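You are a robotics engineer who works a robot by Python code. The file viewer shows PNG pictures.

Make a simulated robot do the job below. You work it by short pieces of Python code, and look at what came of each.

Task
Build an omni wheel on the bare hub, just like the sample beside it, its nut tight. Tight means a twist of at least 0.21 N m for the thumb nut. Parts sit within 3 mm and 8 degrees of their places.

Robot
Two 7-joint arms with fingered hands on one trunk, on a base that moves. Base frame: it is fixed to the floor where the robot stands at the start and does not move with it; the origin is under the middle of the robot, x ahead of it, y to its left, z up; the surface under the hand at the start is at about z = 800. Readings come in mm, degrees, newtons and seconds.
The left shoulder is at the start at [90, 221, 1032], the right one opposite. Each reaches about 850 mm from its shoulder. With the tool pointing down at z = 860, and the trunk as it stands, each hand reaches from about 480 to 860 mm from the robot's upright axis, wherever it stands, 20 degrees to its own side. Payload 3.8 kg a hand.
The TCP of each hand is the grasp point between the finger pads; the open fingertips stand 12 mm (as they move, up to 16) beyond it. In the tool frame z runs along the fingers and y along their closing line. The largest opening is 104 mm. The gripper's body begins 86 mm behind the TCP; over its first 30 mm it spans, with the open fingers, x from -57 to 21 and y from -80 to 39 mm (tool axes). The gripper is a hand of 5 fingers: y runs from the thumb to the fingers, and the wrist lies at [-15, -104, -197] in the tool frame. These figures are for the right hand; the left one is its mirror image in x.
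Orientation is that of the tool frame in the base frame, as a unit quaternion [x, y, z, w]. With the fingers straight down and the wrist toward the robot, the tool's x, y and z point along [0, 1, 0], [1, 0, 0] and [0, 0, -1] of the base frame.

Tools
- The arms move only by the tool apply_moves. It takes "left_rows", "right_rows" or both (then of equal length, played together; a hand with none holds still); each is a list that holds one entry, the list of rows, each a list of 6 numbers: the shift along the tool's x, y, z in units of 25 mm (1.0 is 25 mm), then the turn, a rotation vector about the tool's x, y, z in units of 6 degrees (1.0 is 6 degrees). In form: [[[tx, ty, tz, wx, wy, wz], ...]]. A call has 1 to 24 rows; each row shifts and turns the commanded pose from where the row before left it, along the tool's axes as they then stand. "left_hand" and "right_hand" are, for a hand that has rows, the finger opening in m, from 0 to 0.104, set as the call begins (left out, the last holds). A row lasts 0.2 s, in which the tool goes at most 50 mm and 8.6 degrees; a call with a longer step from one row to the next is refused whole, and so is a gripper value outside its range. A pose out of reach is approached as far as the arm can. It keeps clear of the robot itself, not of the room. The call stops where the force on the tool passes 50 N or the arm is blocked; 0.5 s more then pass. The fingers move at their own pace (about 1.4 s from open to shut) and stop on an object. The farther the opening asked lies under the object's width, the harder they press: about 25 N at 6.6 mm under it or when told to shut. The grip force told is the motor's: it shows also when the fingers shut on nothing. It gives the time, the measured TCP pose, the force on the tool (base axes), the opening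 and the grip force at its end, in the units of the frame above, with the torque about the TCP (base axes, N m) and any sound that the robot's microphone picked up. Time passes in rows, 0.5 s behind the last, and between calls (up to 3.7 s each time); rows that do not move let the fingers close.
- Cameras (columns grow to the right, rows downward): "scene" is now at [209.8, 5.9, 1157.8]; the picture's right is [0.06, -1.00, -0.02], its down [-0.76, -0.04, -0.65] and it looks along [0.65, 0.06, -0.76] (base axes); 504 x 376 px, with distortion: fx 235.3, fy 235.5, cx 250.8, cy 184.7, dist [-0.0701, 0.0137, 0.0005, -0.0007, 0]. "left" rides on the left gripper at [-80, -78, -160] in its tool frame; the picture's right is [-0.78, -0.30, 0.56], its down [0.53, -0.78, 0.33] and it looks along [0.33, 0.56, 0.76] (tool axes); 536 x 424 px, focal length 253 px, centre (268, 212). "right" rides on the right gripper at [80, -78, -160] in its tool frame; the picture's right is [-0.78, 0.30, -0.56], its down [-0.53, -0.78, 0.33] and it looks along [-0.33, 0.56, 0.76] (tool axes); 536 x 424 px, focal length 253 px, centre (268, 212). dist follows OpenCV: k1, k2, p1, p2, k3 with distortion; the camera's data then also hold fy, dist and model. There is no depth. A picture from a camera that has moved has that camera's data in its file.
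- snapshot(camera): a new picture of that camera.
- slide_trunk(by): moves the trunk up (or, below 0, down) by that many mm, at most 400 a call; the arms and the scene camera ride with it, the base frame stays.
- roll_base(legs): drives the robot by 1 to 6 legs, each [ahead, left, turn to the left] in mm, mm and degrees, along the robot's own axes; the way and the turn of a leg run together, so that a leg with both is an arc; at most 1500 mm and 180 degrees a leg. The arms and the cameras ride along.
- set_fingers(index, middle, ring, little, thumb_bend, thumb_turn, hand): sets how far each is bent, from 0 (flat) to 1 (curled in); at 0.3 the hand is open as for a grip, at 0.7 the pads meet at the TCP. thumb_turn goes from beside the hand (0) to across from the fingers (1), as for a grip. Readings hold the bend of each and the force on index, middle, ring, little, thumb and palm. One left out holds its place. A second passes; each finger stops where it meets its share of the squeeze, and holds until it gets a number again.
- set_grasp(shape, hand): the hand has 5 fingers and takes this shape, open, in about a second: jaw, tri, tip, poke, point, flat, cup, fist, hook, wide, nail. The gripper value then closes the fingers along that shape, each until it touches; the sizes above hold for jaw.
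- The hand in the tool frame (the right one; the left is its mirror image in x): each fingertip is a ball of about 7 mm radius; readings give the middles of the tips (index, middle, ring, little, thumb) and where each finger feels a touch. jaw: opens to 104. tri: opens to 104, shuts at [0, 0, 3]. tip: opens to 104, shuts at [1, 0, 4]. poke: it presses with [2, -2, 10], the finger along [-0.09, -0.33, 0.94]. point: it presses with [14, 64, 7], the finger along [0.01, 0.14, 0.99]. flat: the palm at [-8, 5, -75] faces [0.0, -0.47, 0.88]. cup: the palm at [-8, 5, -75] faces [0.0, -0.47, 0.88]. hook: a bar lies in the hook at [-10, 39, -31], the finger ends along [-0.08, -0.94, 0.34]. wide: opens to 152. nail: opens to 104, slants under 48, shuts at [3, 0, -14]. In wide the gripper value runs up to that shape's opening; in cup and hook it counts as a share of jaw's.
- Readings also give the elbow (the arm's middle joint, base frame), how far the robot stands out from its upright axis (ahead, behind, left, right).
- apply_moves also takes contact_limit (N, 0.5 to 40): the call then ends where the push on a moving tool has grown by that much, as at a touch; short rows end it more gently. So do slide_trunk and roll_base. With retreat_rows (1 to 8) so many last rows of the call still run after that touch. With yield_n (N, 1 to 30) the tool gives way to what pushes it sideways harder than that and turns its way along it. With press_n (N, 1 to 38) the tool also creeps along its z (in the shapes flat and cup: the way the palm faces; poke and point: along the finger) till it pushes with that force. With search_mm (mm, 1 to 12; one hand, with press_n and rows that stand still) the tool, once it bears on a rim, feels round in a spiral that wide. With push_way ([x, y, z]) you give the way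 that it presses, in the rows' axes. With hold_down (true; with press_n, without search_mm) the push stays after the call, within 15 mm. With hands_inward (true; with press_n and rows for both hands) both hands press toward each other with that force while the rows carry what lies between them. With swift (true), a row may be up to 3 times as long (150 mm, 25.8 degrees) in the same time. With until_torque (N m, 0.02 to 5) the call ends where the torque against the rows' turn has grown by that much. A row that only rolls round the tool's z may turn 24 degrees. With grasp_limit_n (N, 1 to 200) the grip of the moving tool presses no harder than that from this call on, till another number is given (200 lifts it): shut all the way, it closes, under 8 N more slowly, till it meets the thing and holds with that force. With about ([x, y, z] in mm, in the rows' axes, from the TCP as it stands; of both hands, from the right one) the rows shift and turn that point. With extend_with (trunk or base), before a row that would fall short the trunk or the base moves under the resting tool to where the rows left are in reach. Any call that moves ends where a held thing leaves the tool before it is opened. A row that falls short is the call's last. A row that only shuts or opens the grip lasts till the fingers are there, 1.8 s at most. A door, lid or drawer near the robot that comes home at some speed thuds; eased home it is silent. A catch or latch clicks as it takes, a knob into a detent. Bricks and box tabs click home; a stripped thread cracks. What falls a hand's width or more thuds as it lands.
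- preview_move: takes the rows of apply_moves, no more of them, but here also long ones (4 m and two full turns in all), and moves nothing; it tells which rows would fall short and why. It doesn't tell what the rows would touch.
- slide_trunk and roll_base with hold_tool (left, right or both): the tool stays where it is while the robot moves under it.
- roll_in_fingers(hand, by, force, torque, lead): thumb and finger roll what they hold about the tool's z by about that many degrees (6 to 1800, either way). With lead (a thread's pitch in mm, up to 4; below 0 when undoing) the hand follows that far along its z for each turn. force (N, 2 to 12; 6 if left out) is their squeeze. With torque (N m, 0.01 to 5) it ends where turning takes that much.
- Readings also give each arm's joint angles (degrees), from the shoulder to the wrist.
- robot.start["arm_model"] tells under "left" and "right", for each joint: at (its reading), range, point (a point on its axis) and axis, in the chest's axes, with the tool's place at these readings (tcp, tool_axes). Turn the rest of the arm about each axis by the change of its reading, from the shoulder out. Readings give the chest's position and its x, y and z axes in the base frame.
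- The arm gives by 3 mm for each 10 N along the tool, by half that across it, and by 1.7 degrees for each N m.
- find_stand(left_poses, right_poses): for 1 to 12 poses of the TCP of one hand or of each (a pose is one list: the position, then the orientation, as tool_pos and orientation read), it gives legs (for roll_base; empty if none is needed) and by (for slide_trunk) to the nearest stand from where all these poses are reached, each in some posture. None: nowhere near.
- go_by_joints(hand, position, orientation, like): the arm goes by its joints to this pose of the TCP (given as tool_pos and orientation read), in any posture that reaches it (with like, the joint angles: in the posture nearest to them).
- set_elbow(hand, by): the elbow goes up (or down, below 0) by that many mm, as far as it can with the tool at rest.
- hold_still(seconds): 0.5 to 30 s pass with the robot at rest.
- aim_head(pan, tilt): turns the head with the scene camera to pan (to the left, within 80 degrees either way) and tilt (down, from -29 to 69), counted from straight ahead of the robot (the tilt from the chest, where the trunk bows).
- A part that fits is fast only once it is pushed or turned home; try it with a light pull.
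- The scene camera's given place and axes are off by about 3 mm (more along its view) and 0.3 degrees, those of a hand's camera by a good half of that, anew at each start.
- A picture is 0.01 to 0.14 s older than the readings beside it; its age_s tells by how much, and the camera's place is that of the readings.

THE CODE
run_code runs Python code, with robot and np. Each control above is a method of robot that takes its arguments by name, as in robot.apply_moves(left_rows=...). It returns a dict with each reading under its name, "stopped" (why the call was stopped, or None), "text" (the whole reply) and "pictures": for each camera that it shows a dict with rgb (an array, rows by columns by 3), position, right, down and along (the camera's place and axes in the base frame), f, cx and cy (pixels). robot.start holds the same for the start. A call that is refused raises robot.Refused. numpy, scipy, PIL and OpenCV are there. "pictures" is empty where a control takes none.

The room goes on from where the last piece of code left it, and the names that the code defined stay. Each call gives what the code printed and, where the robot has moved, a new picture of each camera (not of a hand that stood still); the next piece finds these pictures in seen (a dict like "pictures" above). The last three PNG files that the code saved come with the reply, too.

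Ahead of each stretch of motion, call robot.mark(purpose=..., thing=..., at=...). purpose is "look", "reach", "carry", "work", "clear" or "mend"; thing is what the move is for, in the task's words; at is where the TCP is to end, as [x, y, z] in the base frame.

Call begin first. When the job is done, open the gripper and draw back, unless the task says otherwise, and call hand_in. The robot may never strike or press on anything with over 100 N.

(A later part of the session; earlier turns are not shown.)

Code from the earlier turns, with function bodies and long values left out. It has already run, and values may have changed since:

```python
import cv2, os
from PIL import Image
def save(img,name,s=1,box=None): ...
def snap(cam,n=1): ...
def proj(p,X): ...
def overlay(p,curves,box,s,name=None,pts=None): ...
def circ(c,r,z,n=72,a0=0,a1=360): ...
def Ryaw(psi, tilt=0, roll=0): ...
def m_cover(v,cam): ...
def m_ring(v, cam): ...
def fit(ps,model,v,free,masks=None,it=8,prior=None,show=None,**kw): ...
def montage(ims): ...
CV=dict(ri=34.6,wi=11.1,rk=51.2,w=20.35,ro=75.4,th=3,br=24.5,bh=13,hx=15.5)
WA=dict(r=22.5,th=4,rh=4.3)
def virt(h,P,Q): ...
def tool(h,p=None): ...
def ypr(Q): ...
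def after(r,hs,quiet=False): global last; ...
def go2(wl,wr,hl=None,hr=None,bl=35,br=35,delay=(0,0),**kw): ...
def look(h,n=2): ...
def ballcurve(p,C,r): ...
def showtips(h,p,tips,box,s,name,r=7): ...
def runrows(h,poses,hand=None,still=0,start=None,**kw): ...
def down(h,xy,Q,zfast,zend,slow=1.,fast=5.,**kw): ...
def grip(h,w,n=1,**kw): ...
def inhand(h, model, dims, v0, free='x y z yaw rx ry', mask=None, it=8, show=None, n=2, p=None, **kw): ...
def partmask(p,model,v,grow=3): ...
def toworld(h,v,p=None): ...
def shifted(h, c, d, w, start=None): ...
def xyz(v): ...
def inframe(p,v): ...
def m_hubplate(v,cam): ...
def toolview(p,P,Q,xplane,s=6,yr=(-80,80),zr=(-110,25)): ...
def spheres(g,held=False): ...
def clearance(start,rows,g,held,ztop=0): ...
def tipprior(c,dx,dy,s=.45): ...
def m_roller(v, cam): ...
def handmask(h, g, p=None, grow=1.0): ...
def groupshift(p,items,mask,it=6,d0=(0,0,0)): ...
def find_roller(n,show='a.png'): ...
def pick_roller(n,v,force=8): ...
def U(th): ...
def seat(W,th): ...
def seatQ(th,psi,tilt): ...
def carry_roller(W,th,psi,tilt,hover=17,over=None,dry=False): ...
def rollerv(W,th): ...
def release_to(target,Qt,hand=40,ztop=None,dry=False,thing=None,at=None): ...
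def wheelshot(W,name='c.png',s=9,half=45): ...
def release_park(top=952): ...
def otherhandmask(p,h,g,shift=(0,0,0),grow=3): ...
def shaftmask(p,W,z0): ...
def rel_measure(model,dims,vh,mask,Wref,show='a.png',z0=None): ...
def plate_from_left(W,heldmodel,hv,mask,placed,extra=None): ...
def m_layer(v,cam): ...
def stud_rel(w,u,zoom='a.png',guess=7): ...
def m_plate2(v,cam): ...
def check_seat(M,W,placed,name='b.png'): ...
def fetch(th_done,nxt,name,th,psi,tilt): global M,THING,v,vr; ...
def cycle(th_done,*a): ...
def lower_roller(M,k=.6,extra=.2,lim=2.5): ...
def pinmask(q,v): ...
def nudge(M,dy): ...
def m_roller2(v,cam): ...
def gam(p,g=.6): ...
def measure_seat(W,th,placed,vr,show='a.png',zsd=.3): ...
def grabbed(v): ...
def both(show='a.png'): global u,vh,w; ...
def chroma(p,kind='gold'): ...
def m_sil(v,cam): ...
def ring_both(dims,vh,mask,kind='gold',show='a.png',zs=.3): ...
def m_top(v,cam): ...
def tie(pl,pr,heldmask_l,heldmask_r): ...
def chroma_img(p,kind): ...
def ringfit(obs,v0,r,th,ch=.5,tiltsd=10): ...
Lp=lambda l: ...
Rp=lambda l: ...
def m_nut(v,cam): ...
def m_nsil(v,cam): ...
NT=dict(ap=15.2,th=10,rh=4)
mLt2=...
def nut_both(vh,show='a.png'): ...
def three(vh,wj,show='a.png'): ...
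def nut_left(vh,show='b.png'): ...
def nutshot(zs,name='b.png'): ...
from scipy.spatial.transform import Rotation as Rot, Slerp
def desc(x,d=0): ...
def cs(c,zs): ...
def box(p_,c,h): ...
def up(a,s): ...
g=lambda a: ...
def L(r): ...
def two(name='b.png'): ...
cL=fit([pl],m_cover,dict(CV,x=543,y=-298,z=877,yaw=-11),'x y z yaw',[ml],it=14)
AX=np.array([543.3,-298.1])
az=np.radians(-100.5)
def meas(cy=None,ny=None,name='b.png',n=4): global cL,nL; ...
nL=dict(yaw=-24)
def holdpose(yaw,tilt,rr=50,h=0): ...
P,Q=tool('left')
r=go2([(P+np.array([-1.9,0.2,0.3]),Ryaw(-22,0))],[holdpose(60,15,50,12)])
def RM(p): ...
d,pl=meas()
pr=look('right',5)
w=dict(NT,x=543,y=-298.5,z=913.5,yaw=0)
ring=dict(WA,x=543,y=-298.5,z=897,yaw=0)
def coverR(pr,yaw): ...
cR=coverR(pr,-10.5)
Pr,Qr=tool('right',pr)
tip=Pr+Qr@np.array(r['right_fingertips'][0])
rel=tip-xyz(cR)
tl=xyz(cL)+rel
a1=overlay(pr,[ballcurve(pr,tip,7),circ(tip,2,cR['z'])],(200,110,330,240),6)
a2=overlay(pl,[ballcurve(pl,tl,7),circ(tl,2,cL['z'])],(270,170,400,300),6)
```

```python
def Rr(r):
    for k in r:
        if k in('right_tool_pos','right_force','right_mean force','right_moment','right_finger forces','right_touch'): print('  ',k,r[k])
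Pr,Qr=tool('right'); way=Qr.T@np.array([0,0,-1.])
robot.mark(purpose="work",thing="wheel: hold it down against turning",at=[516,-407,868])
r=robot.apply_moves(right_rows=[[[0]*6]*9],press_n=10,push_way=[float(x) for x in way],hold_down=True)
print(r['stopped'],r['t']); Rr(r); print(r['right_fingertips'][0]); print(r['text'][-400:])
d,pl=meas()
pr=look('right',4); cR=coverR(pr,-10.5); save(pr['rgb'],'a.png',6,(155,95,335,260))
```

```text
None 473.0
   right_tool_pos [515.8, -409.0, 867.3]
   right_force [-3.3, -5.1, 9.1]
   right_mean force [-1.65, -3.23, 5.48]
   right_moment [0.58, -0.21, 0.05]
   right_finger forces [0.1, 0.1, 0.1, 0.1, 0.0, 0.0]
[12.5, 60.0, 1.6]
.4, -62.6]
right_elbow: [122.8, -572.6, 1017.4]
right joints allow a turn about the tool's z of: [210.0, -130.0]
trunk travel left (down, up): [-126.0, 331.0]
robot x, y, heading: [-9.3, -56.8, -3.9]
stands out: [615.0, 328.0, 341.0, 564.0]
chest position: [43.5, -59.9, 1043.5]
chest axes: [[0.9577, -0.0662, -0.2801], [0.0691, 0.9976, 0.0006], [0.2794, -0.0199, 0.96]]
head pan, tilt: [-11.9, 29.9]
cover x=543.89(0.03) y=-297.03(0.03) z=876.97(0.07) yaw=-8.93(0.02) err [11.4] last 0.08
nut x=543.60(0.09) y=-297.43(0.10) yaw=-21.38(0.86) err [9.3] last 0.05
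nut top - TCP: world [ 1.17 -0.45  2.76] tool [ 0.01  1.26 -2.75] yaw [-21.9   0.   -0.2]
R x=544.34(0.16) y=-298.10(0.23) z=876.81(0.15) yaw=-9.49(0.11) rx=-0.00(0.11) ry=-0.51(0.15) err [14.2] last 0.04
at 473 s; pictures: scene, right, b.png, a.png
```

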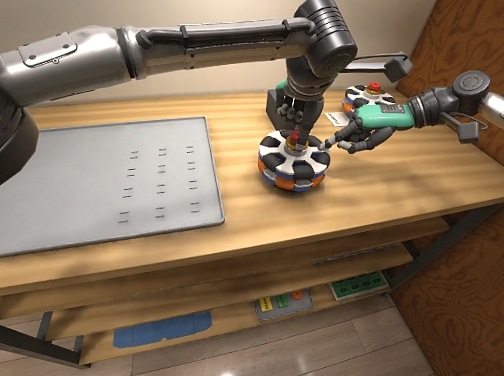

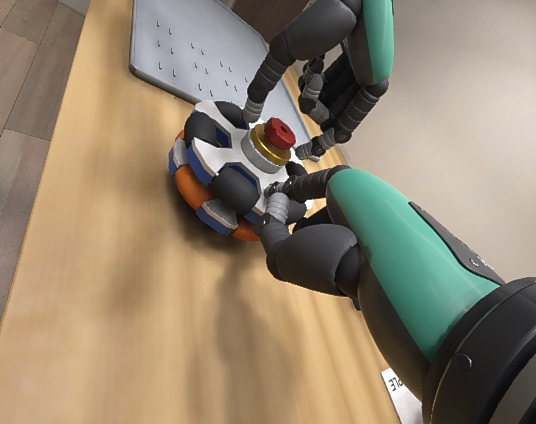

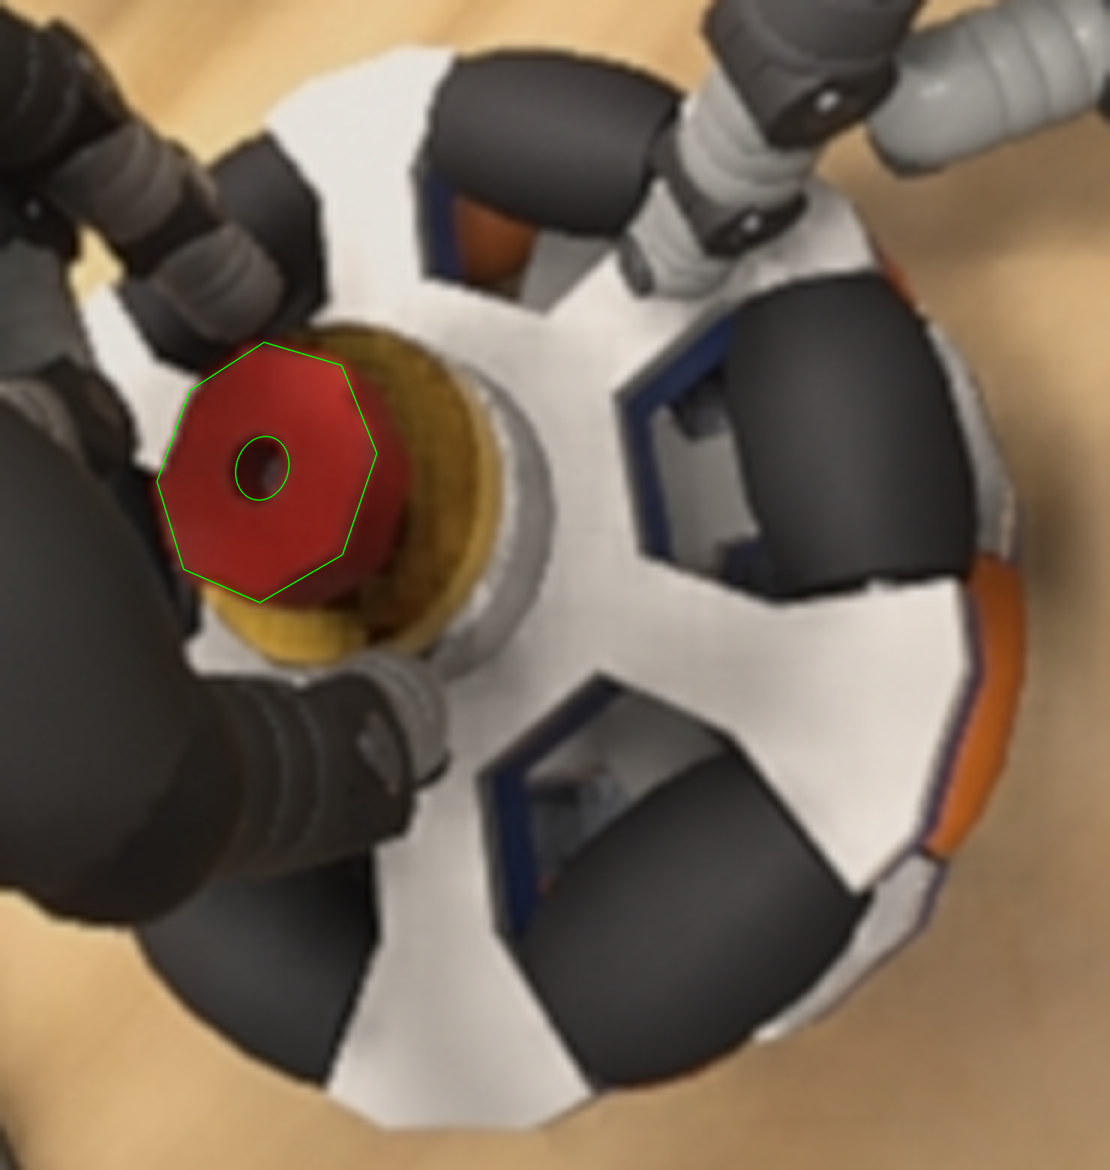

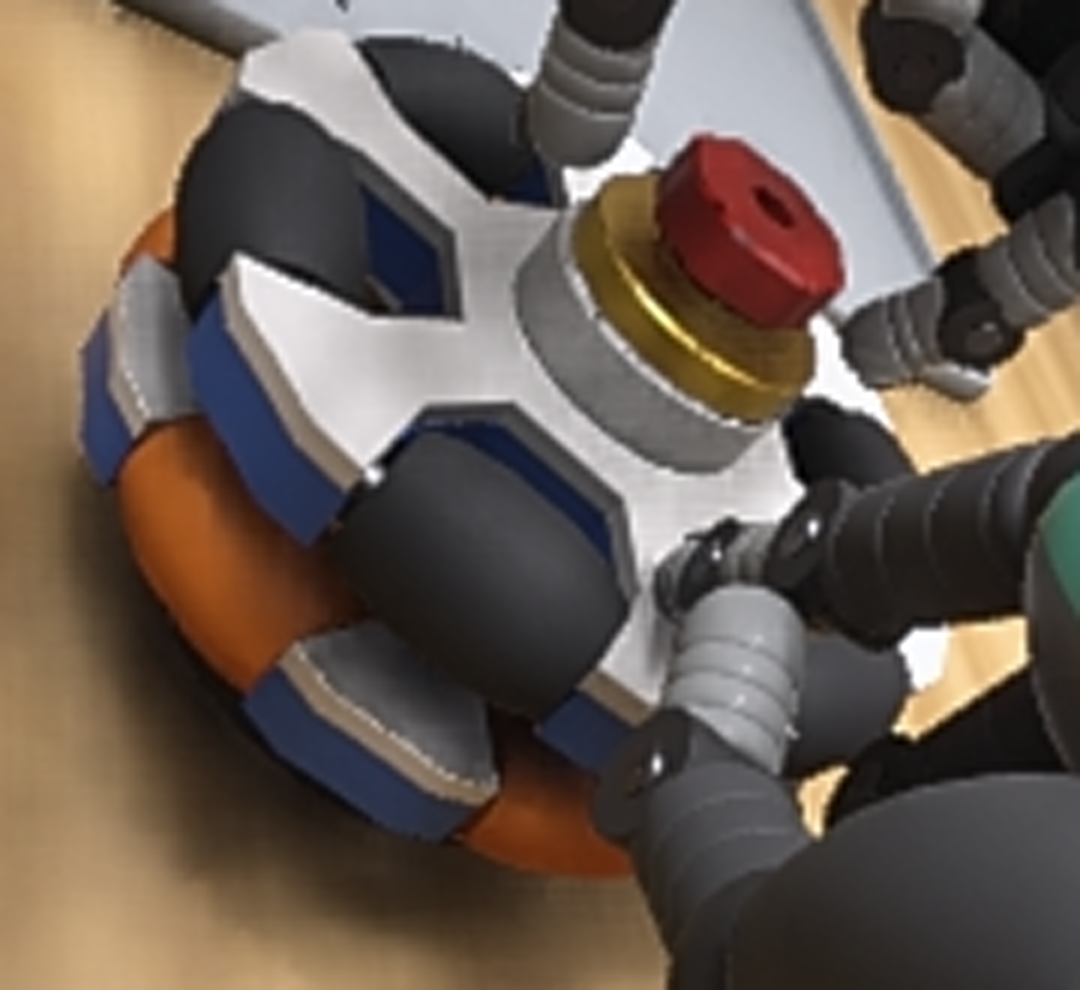

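```python
Pr,Qr=tool('right'); way=Qr.T@np.array([0,0,-1.])
s_=Qr.T@np.array([-0.54,-0.84,0])*1.5/25
r=robot.apply_moves(right_rows=[[[float(s_[0]),float(s_[1]),float(s_[2]),0,0,0]]*3+[[0]*6]*3],press_n=10,push_way=[float(x) for x in way],hold_down=True)
print(r['stopped'],r['t']); Rr(r); print(r['right_fingertips'][0])
d,pl=meas()
```

```text
None 474.5
   right_tool_pos [511.4, -412.5, 867.2]
   right_force [-2.8, -5.5, 9.9]
   right_mean force [-3.05, -5.74, 9.99]
   right_moment [0.58, -0.21, 0.03]
   right_finger forces [0.1, 0.0, 0.0, 0.1, 0.1, 0.0]
[12.8, 59.1, 2.7]
cover x=544.20(0.04) y=-296.74(0.03) z=876.50(0.08) yaw=-7.52(0.02) err [11.9] last 0.13
nut x=544.00(0.08) y=-297.18(0.09) yaw=-21.14(0.62) err [9.5] last 1.71
nut top - TCP: world [ 1.83 -0.2   2.17] tool [ 0.49  1.78 -2.17] yaw [-21.9   0.   -0.2]
at 475 s; pictures: scene, right, b.png
```

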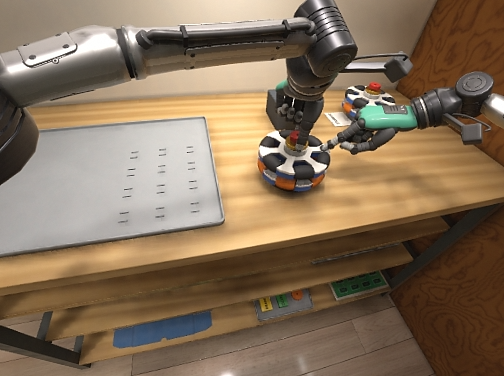

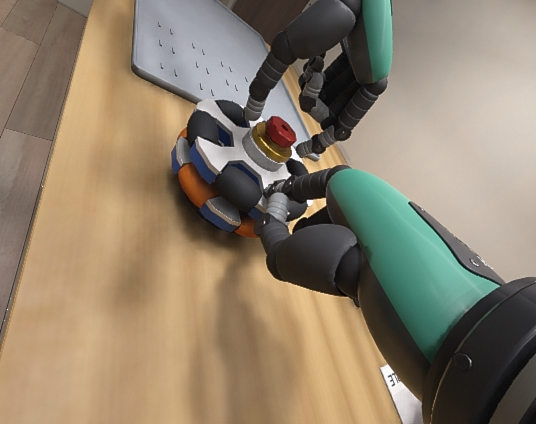

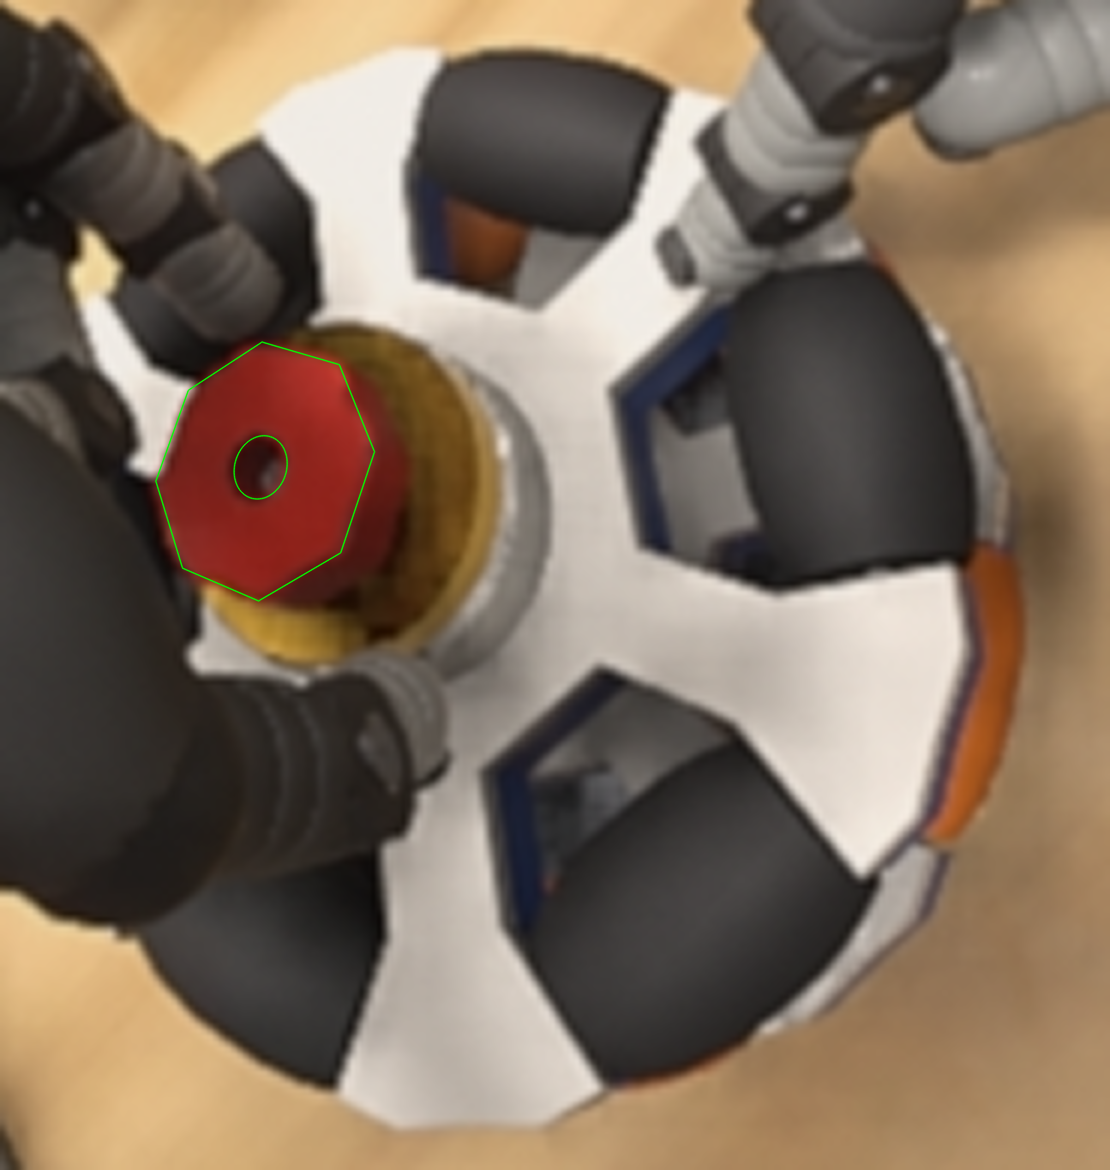

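```python
for i in range(2):
    r=robot.hold_still(seconds=0.5); Rr(r); print(r['right_fingertips'],r['right_bend'])
pr=look('right',5); pl=look('left',5); cR=coverR(pr,-8)
Pr,Qr=tool('right',pr); tip=Pr+Qr@np.array(r['right_fingertips'][0]); rel=tip-xyz(cR); print('tip rel cover',rel,np.hypot(*rel[:2]),np.degrees(np.arctan2(rel[1],rel[0])))
th=Pr+Qr@np.array(r['right_fingertips'][4]); print('thumb',th-xyz(cR))
tl=xyz(cL)+rel
a1=overlay(pr,[ballcurve(pr,tip,7),circ(tip,2,cR['z'])],(235,150,315,240),9)
a2=overlay(pl,[ballcurve(pl,tl,7),circ(tl,2,cL['z'])],(310,165,400,255),9)
Image.fromarray(montage([a1,a2])).save('b.png')
ps=snap('scene',6); save(ps['rgb'],'a.png',10,(270,105,385,195))
```

```text
right_tool_pos [511.6, -412.2, 867.3]
   right_force [-2.8, -6.0, 8.9]
   right_mean force [-2.77, -5.86, 9.27]
   right_moment [0.56, -0.18, 0.05]
   right_finger forces [0.1, 0.1, 0.0, 0.0, 0.0, 0.0]
[[12.8, 59.1, 2.7], [-10.3, -7.4, -58.1], [-24.6, -10.8, -62.2], [-36.9, -9.9, -66.2], [17.0, 29.6, -26.7]] [0.29, 1.0, 1.0, 1.0, 0.97, 0.87]
   right_tool_pos [511.6, -412.3, 867.1]
   right_force [-2.7, -6.3, 10.4]
   right_mean force [-3.4, -6.12, 10.66]
   right_moment [0.66, -0.21, 0.08]
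   right_finger forces [0.0, 0.0, 0.0, 0.1, 0.0, 0.0]
[[12.8, 59.1, 2.7], [-10.3, -7.4, -58.1], [-24.6, -10.8, -62.2], [-36.9, -9.9, -66.2], [17.0, 29.6, -26.7]] [0.29, 1.0, 1.0, 1.0, 0.97, 0.87]
R x=545.75(0.18) y=-299.32(0.26) z=877.43(0.17) yaw=-7.29(0.11) rx=-0.12(0.10) ry=-0.56(0.13) err [13.8] last 0.06
tip rel cover [-13.9260772  -57.56903658   4.60670958] 59.22946562913588 -103.59874149504836
thumb [-35.85790493 -87.13455185  24.53471098]
at 476 s; pictures: scene, b.png, a.png
```

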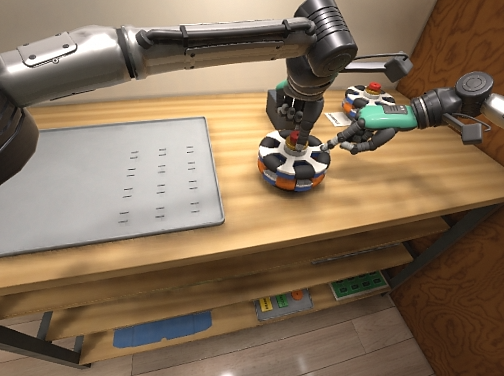

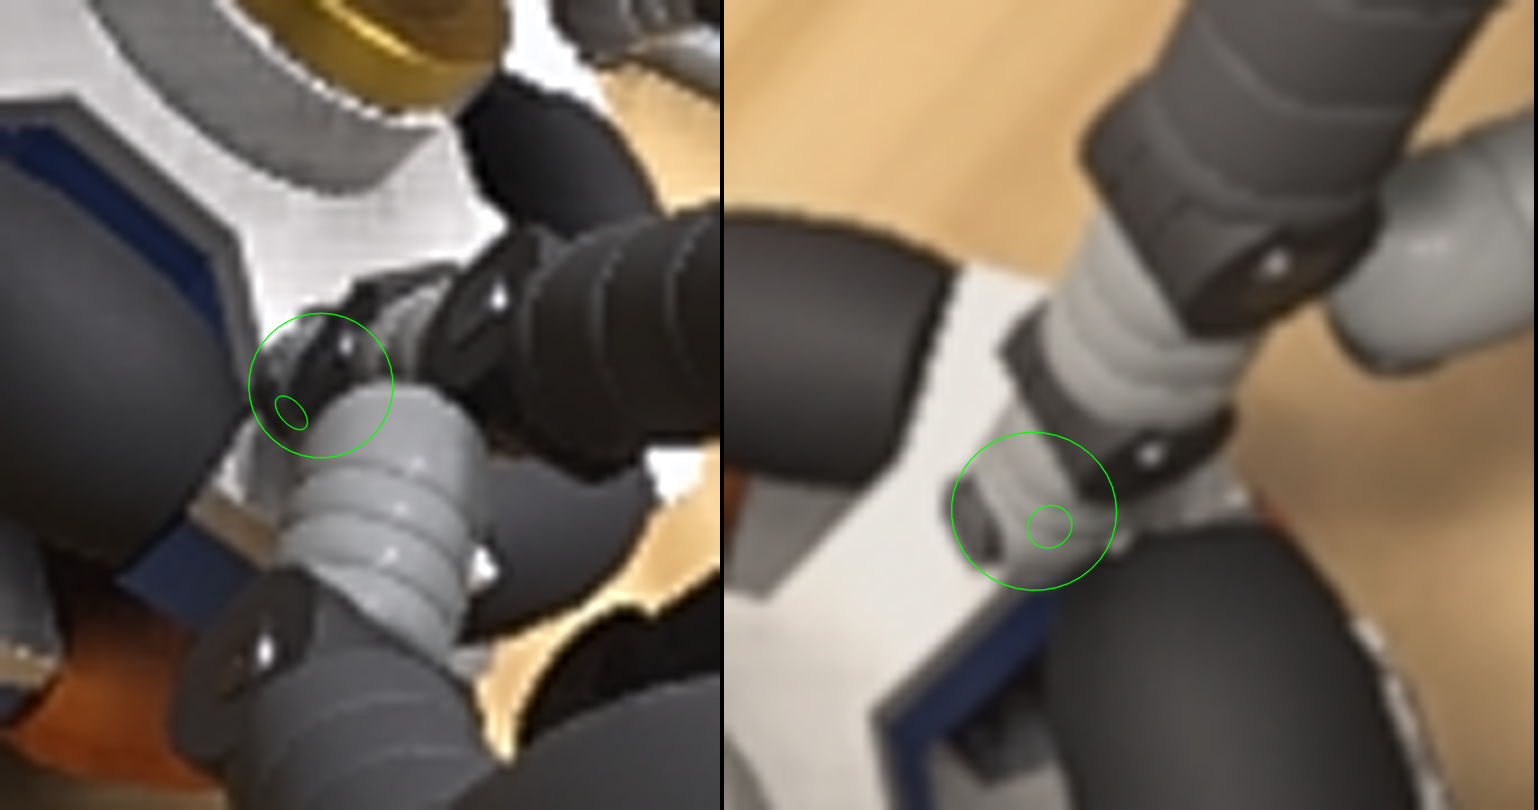

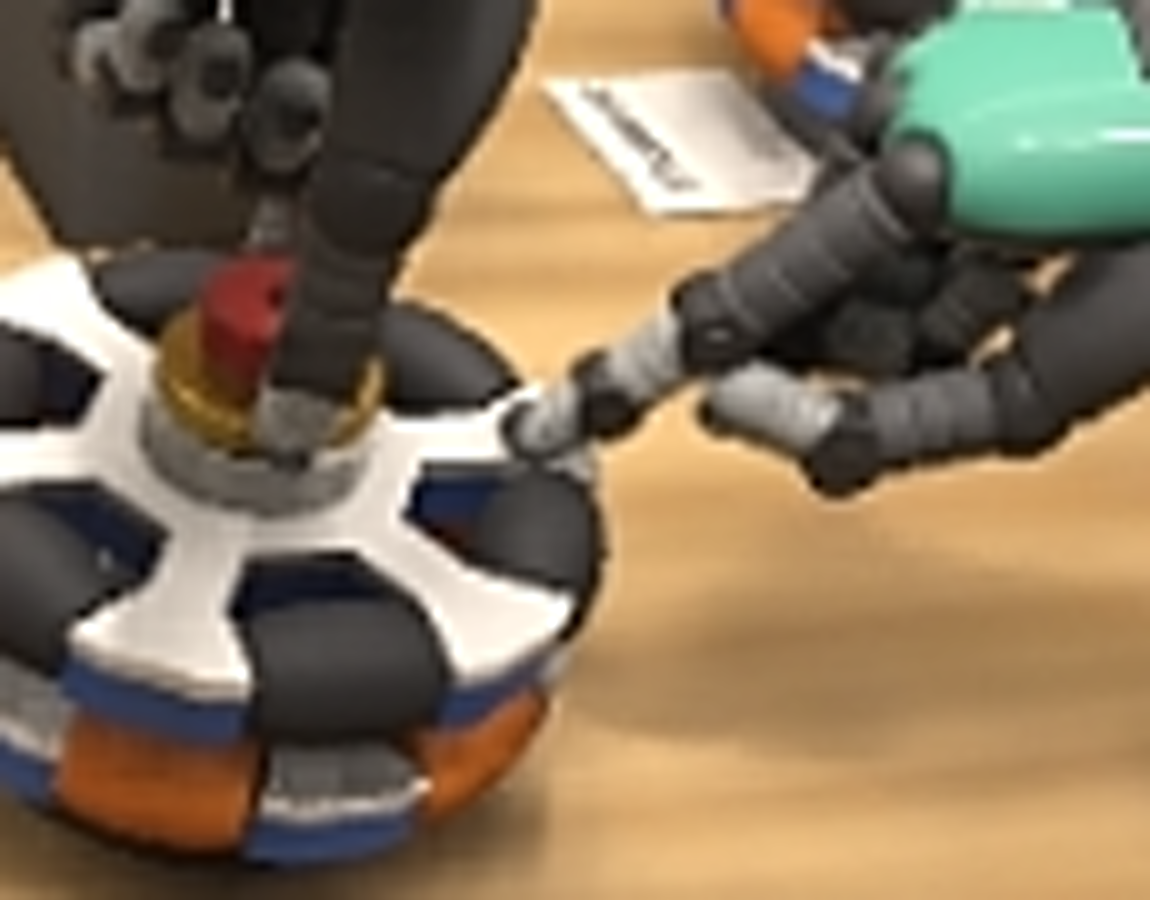

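```python
P,Q=tool('left')
robot.mark(purpose="reach",thing="thumb nut: grip for the last twist",at=[544,-297.5,911])
s_=Q.T@np.array([1.5,-0.2,0])/25
r=robot.apply_moves(left_rows=[[[float(s_[0]),float(s_[1]),float(s_[2]),0,0,0]]+[[0]*6]*5],left_hand=0.0,grasp_limit_n=12); L(r); Rr(r)
d,pl=meas()
```

```text
t 477.5 stopped None
   left_tool_pos [544.7, -297.0, 915.4]
   left_orientation [0.827, 0.562, 0.001, 0.004]
   left_force [2.6, 2.9, 11.4]
   left_mean force [0.8, 1.62, 4.74]
   left_moment [-0.01, -0.01, 0.1]
   left_finger_gap 16.4
   left_grasp_force 12.4
   left_bend [0.62, 0.93, 0.96, 0.98, 0.64, 1.0]
   left_finger forces [0.0, 0.0, 0.0, 0.0, 0.0, 0.1]
   left_fingertips [[-0.2, 16.1, 3.8], [8.0, -2.6, -48.5], [24.8, -7.1, -56.2], [35.6, -9.2, -64.3], [-0.3, -18.3, 4.4]]
   right_tool_pos [512.8, -411.7, 868.2]
   right_force [-2.0, -6.4, 10.1]
   right_mean force [-2.79, -5.9, 10.01]
   right_moment [0.64, -0.22, 0.04]
   right_finger forces [0.0, 0.0, 0.0, 0.0, 0.1, 0.0]
cover x=543.23(0.04) y=-296.40(0.03) z=875.61(0.08) yaw=-6.94(0.02) err [10.8] last 0.01
nut x=541.29(0.13) y=-296.68(0.10) yaw=-22.74(0.78) err [8.9] last 1.69
nut top - TCP: world [-2.15 -1.99 -9.16] tool [-2.62 -1.35  9.15] yaw [-21.9   0.6  -0.2]
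at 480 s; pictures: scene, left, b.png
```

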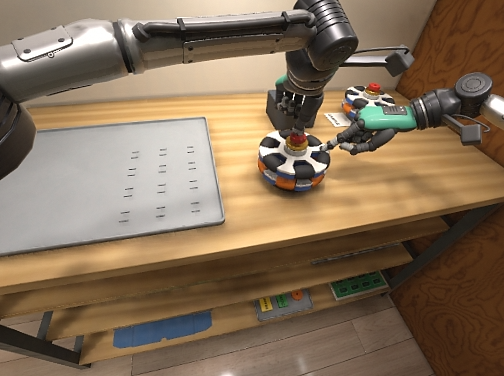

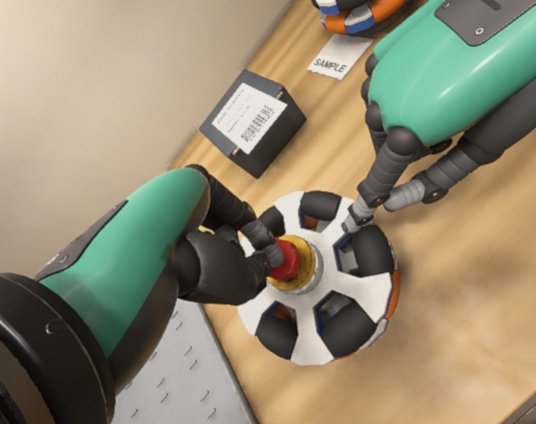

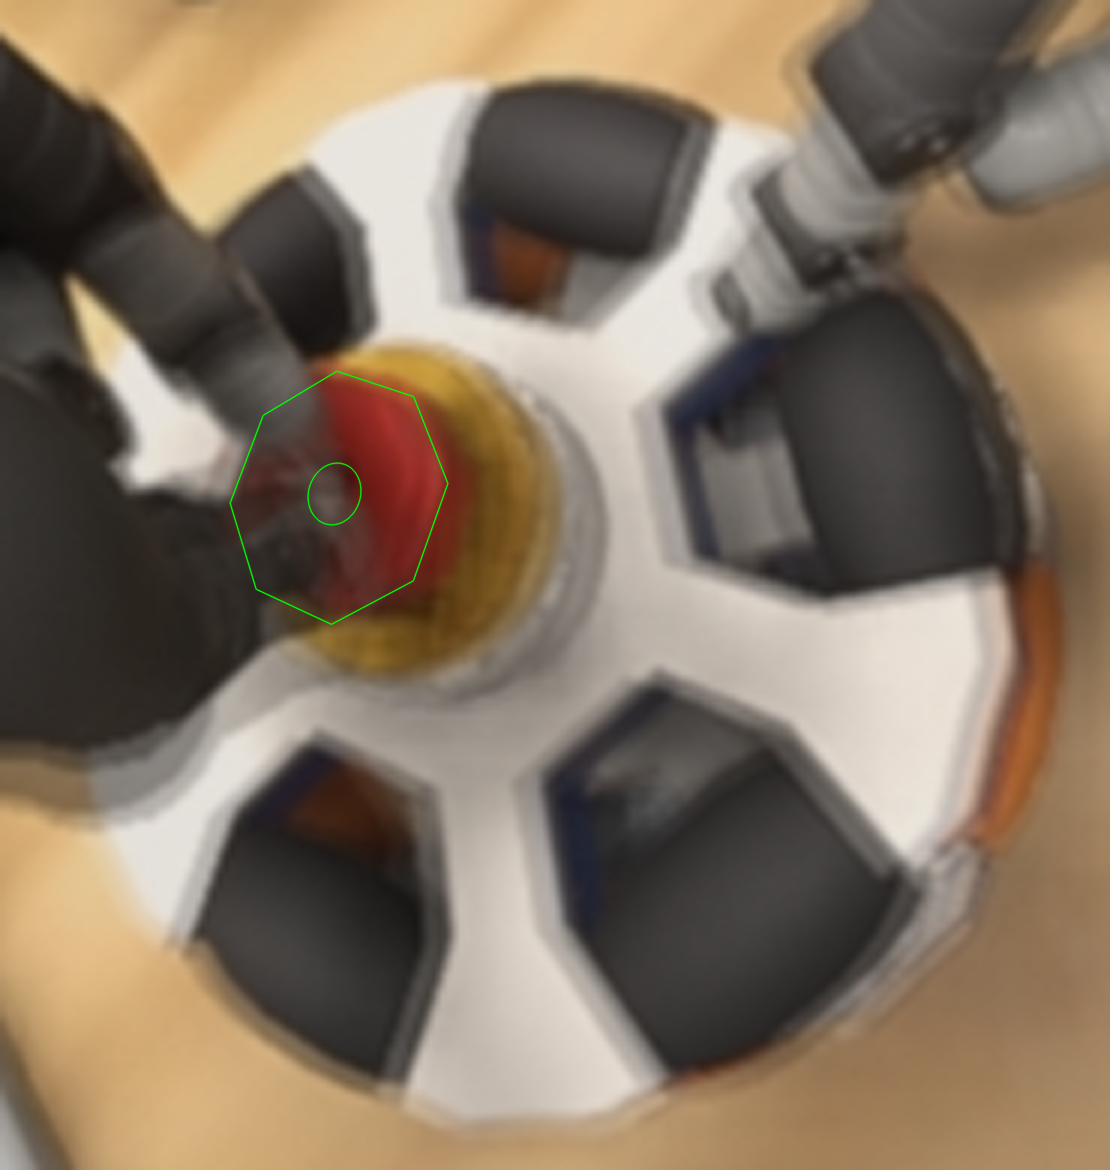

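```python
r=robot.hold_still(seconds=0.5); print(r['text'])
pr=look('right',4); pl=look('left',4)
Image.fromarray(np.hstack([up(pl['rgb'][200:310,235:325],8),up(pr['rgb'][80:190,235:335],8)])).save('b.png')
```

```text
t: 481.6
left_tool_pos: [541.7, -301.2, 921.0]
left_orientation: [0.832, 0.555, 0.003, 0.006]
left_force: [0.3, -6.1, 18.5]
left_mean force: [-3.21, -7.81, 12.7]
left_moment: [-0.04, -0.01, -0.02]
left_finger_gap: 0.0
left_grasp_force: 2.1
left_shape: tip
left_bend: [0.72, 0.94, 0.96, 0.97, 0.72, 1.0]
left_finger forces: [0.0, 0.1, 0.0, 0.0, 0.0, 0.0]
left_fingertips: [[-3.5, 0.3, 2.2], [8.6, -4.0, -48.9], [24.8, -7.1, -56.2], [37.2, -9.0, -64.1], [6.2, -1.2, 0.6]]
left_joint angles: [119.5, -7.1, -91.1, 69.7, 70.3, -72.8, 63.1]
left_elbow: [371.1, 74.1, 1097.6]
right_tool_pos: [509.9, -412.2, 867.5]
right_orientation: [0.256, 0.956, 0.138, 0.039]
right_force: [-2.5, -6.0, 9.1]
right_mean force: [-3.2, -6.0, 10.24]
right_still pressing with: 10
right_moment: [0.6, -0.17, 0.05]
right_finger_gap: 0.0
right_grasp_force: 0.1
right_shape: point
right_bend: [0.29, 1.0, 1.0, 1.0, 0.97, 0.87]
right_finger forces: [0.0, 0.0, 0.1, 0.0, 0.1, 0.1]
right_fingertips: [[12.8, 59.1, 2.7], [-9.8, -6.6, -57.8], [-24.6, -10.8, -62.2], [-36.9, -9.9, -66.2], [17.0, 29.6, -26.7]]
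right_joint angles: [86.3, 81.0, -68.8, 93.7, 132.9, -61.4, -63.5]
right_elbow: [122.3, -573.3, 1018.0]
trunk travel left (down, up): [-126.0, 331.0]
robot x, y, heading: [-9.3, -56.9, -3.9]
stands out: [610.0, 328.0, 341.0, 565.0]
chest position: [40.8, -59.8, 1045.1]
chest axes: [[0.9585, -0.0659, -0.2774], [0.0689, 0.9976, 0.001], [0.2767, -0.0201, 0.9608]]
head pan, tilt: [-11.9, 29.9]
at 483 s; pictures: scene, left, b.png
```

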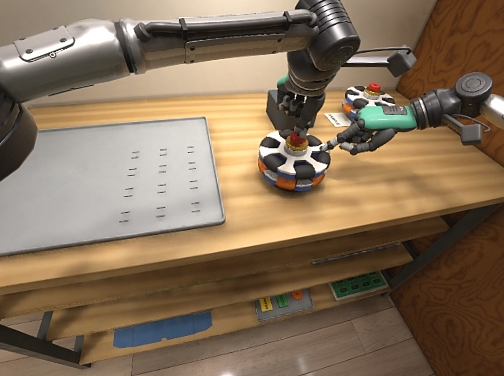

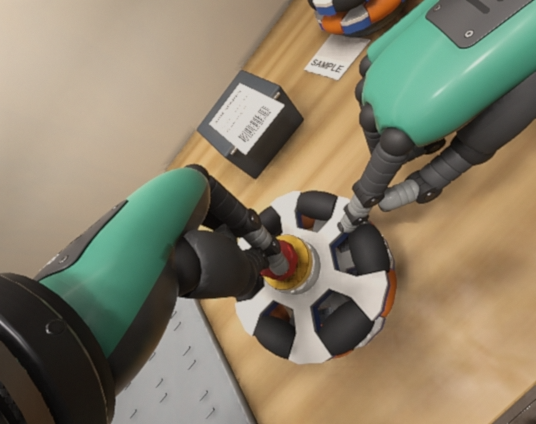

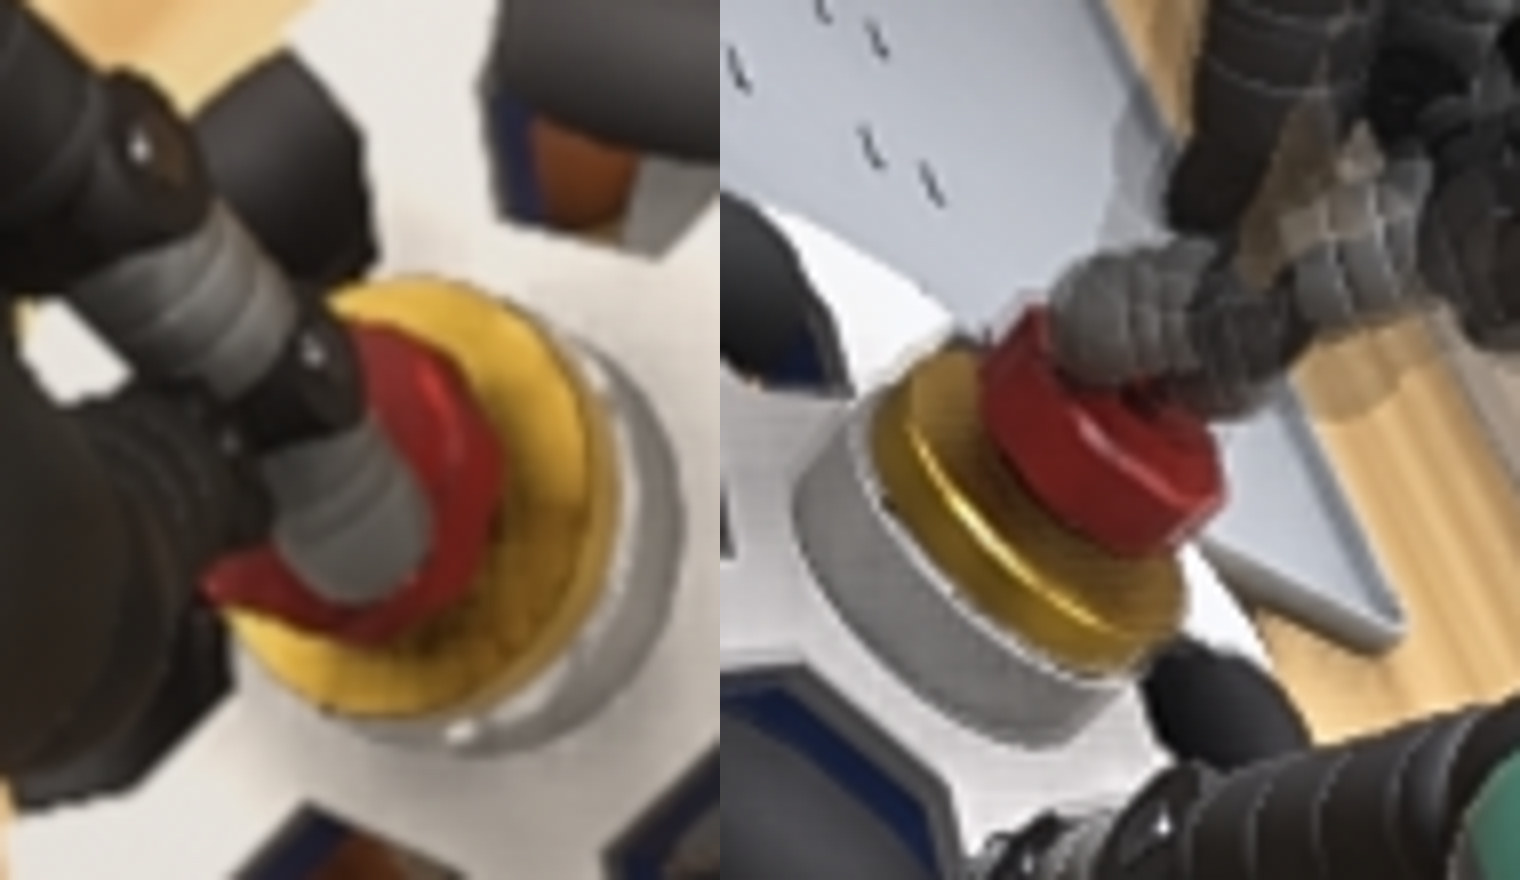

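```python
robot.mark(purpose="mend",thing="thumb nut: lift the fingers off its top",at=[544,-298,930])
r=robot.apply_moves(left_rows=[[[0,0,-6/25,0,0,0]]*3+[[0]*6]*2],left_hand=0.046); L(r); Rr(r)
pr=look('right',4); 
d,pl=meas()
save(pr['rgb'],'a.png',6,(155,75,345,260))
```

```text
t 484.9 stopped None
   left_tool_pos [542.8, -299.2, 927.1]
   left_orientation [0.83, 0.558, 0.001, 0.001]
   left_force [-0.8, 0.7, 0.4]
   left_mean force [0.19, -0.03, 0.22]
   left_moment [0.01, 0.0, 0.0]
   left_finger_gap 45.9
   left_grasp_force 0.1
   left_bend [0.52, 0.93, 0.95, 0.96, 0.53, 1.0]
   left_finger forces [0.1, 0.1, 0.0, 0.0, 0.1, 0.0]
   left_fingertips [[0.1, 30.2, 4.1], [8.8, -2.8, -46.8], [24.7, -6.7, -54.9], [35.9, -7.1, -62.1], [-0.4, -31.0, 3.3]]
   right_tool_pos [511.9, -412.2, 866.2]
   right_force [-2.0, -6.0, 9.8]
   right_mean force [-2.98, -6.04, 10.19]
   right_moment [0.61, -0.22, 0.04]
   right_finger forces [0.0, 0.0, 0.0, 0.0, 0.1, 0.0]
cover x=544.61(0.04) y=-298.76(0.03) z=874.92(0.08) yaw=-6.18(0.02) err [11.5] last 0.14
nut x=544.07(0.08) y=-299.28(0.08) yaw=-18.16(0.59) err [9.5] last 1.27
nut top - TCP: world [ -0.9   -0.57 -14.85] tool [-0.86 -0.65 14.85] yaw [-22.1   0.2  -0. ]
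at 485 s; pictures: scene, left, b.png, a.png
```

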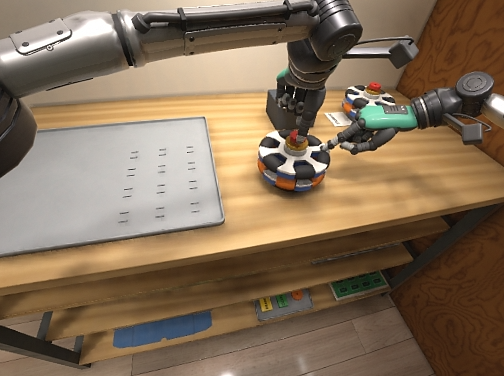

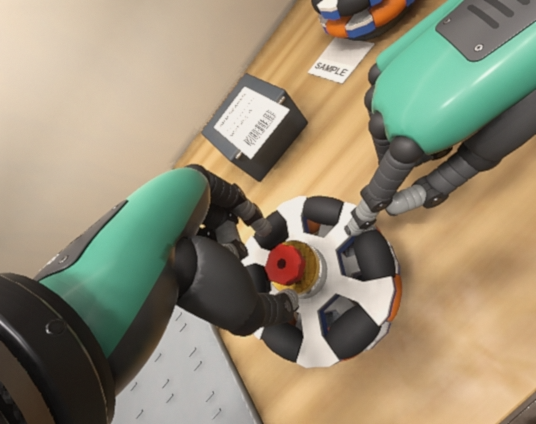

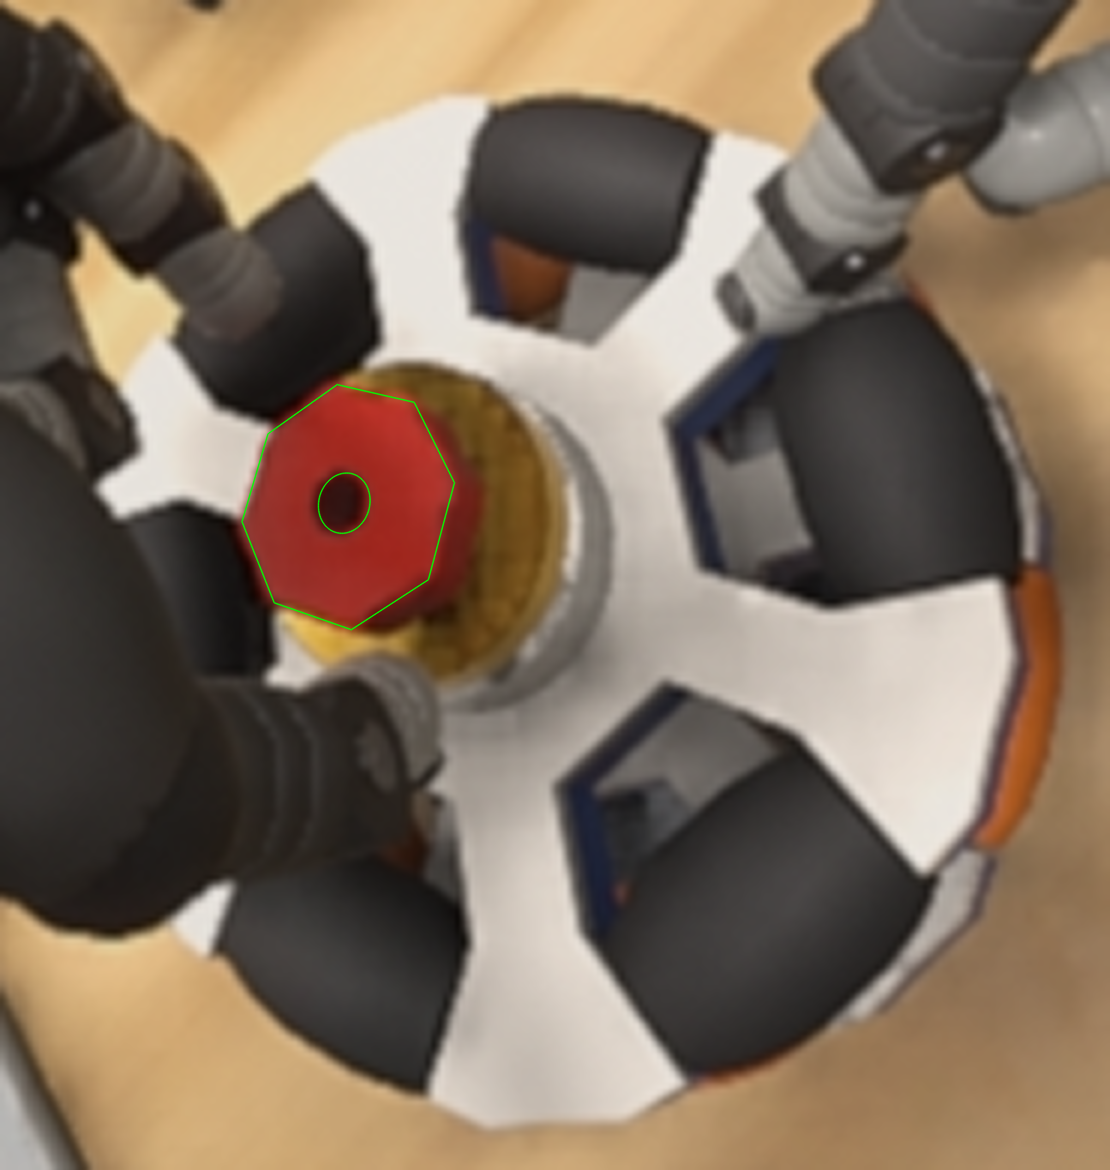

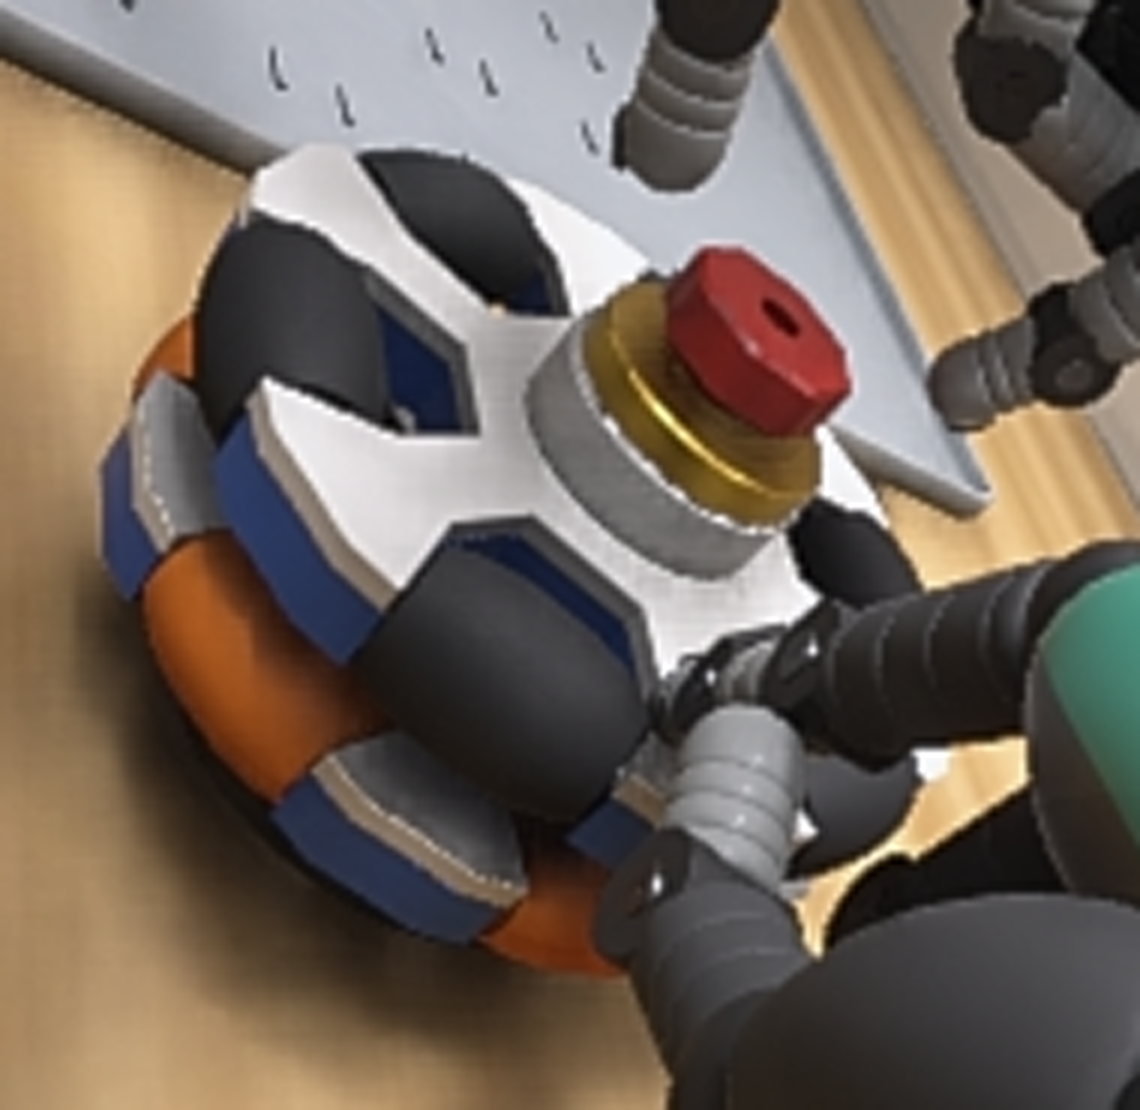

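```python
Pr,Qr=tool('right'); way=Qr.T@np.array([0,0,-1.])
robot.mark(purpose="work",thing="wheel: hold it down more lightly",at=[512,-412,869])
r=robot.apply_moves(right_rows=[[[0]*6]*6],press_n=3,push_way=[float(x) for x in way],hold_down=True)
print(r['stopped'],r['t']); Rr(r); print(r['right_fingertips'][0],r['right_bend'])
for i in range(2):
    r=robot.hold_still(seconds=0.5); Rr(r); print(r['right_fingertips'][0])
pr=look('right',5); cR=coverR(pr,-6)
Pr,Qr=tool('right',pr); tip=Pr+Qr@np.array(r['right_fingertips'][0]); rel=tip-xyz(cR); print('tip rel cover',rel,np.hypot(*rel[:2]),np.degrees(np.arctan2(rel[1],rel[0])))
d,pl=meas()
```

```text
None 486.6
   right_tool_pos [511.9, -409.6, 868.9]
   right_force [-0.3, -1.8, 4.0]
   right_mean force [-1.76, -3.55, 6.04]
   right_moment [0.26, -0.12, 0.04]
   right_finger forces [0.0, 0.0, 0.0, 0.0, 0.0, 0.0]
[12.8, 59.1, 2.7] [0.29, 1.0, 1.0, 1.0, 0.97, 0.87]
   right_tool_pos [511.5, -410.1, 869.0]
   right_force [-1.3, -1.8, 4.2]
   right_mean force [-0.91, -2.1, 3.66]
   right_moment [0.17, -0.09, 0.0]
   right_finger forces [0.0, 0.0, 0.0, 0.0, 0.0, 0.0]
[12.8, 59.1, 2.7]
   right_tool_pos [511.5, -409.9, 869.0]
   right_force [-1.7, -2.5, 3.2]
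   right_mean force [-0.61, -2.49, 3.84]
   right_moment [0.23, -0.02, 0.03]
   right_finger forces [0.0, 0.0, 0.0, 0.0, 0.0, 0.1]
[12.8, 59.1, 2.7]
R x=545.34(0.15) y=-296.47(0.22) z=877.33(0.14) yaw=-6.61(0.10) rx=0.15(0.08) ry=-0.53(0.12) err [14.0] last 0.03
tip rel cover [-14.43365913 -55.84761105   5.86371171] 57.68263322798683 -104.49084972562977
cover x=544.72(0.03) y=-297.33(0.02) z=875.17(0.08) yaw=-6.19(0.02) err [11.3] last 0.05
nut x=544.31(0.08) y=-297.87(0.08) yaw=-16.29(0.59) err [9.2] last 0.03
nut top - TCP: world [ -1.51  -0.82 -14.28] tool [-1.31 -1.13 14.27] yaw [-22.2   0.2  -0.1]
at 488 s; pictures: scene, b.png
```

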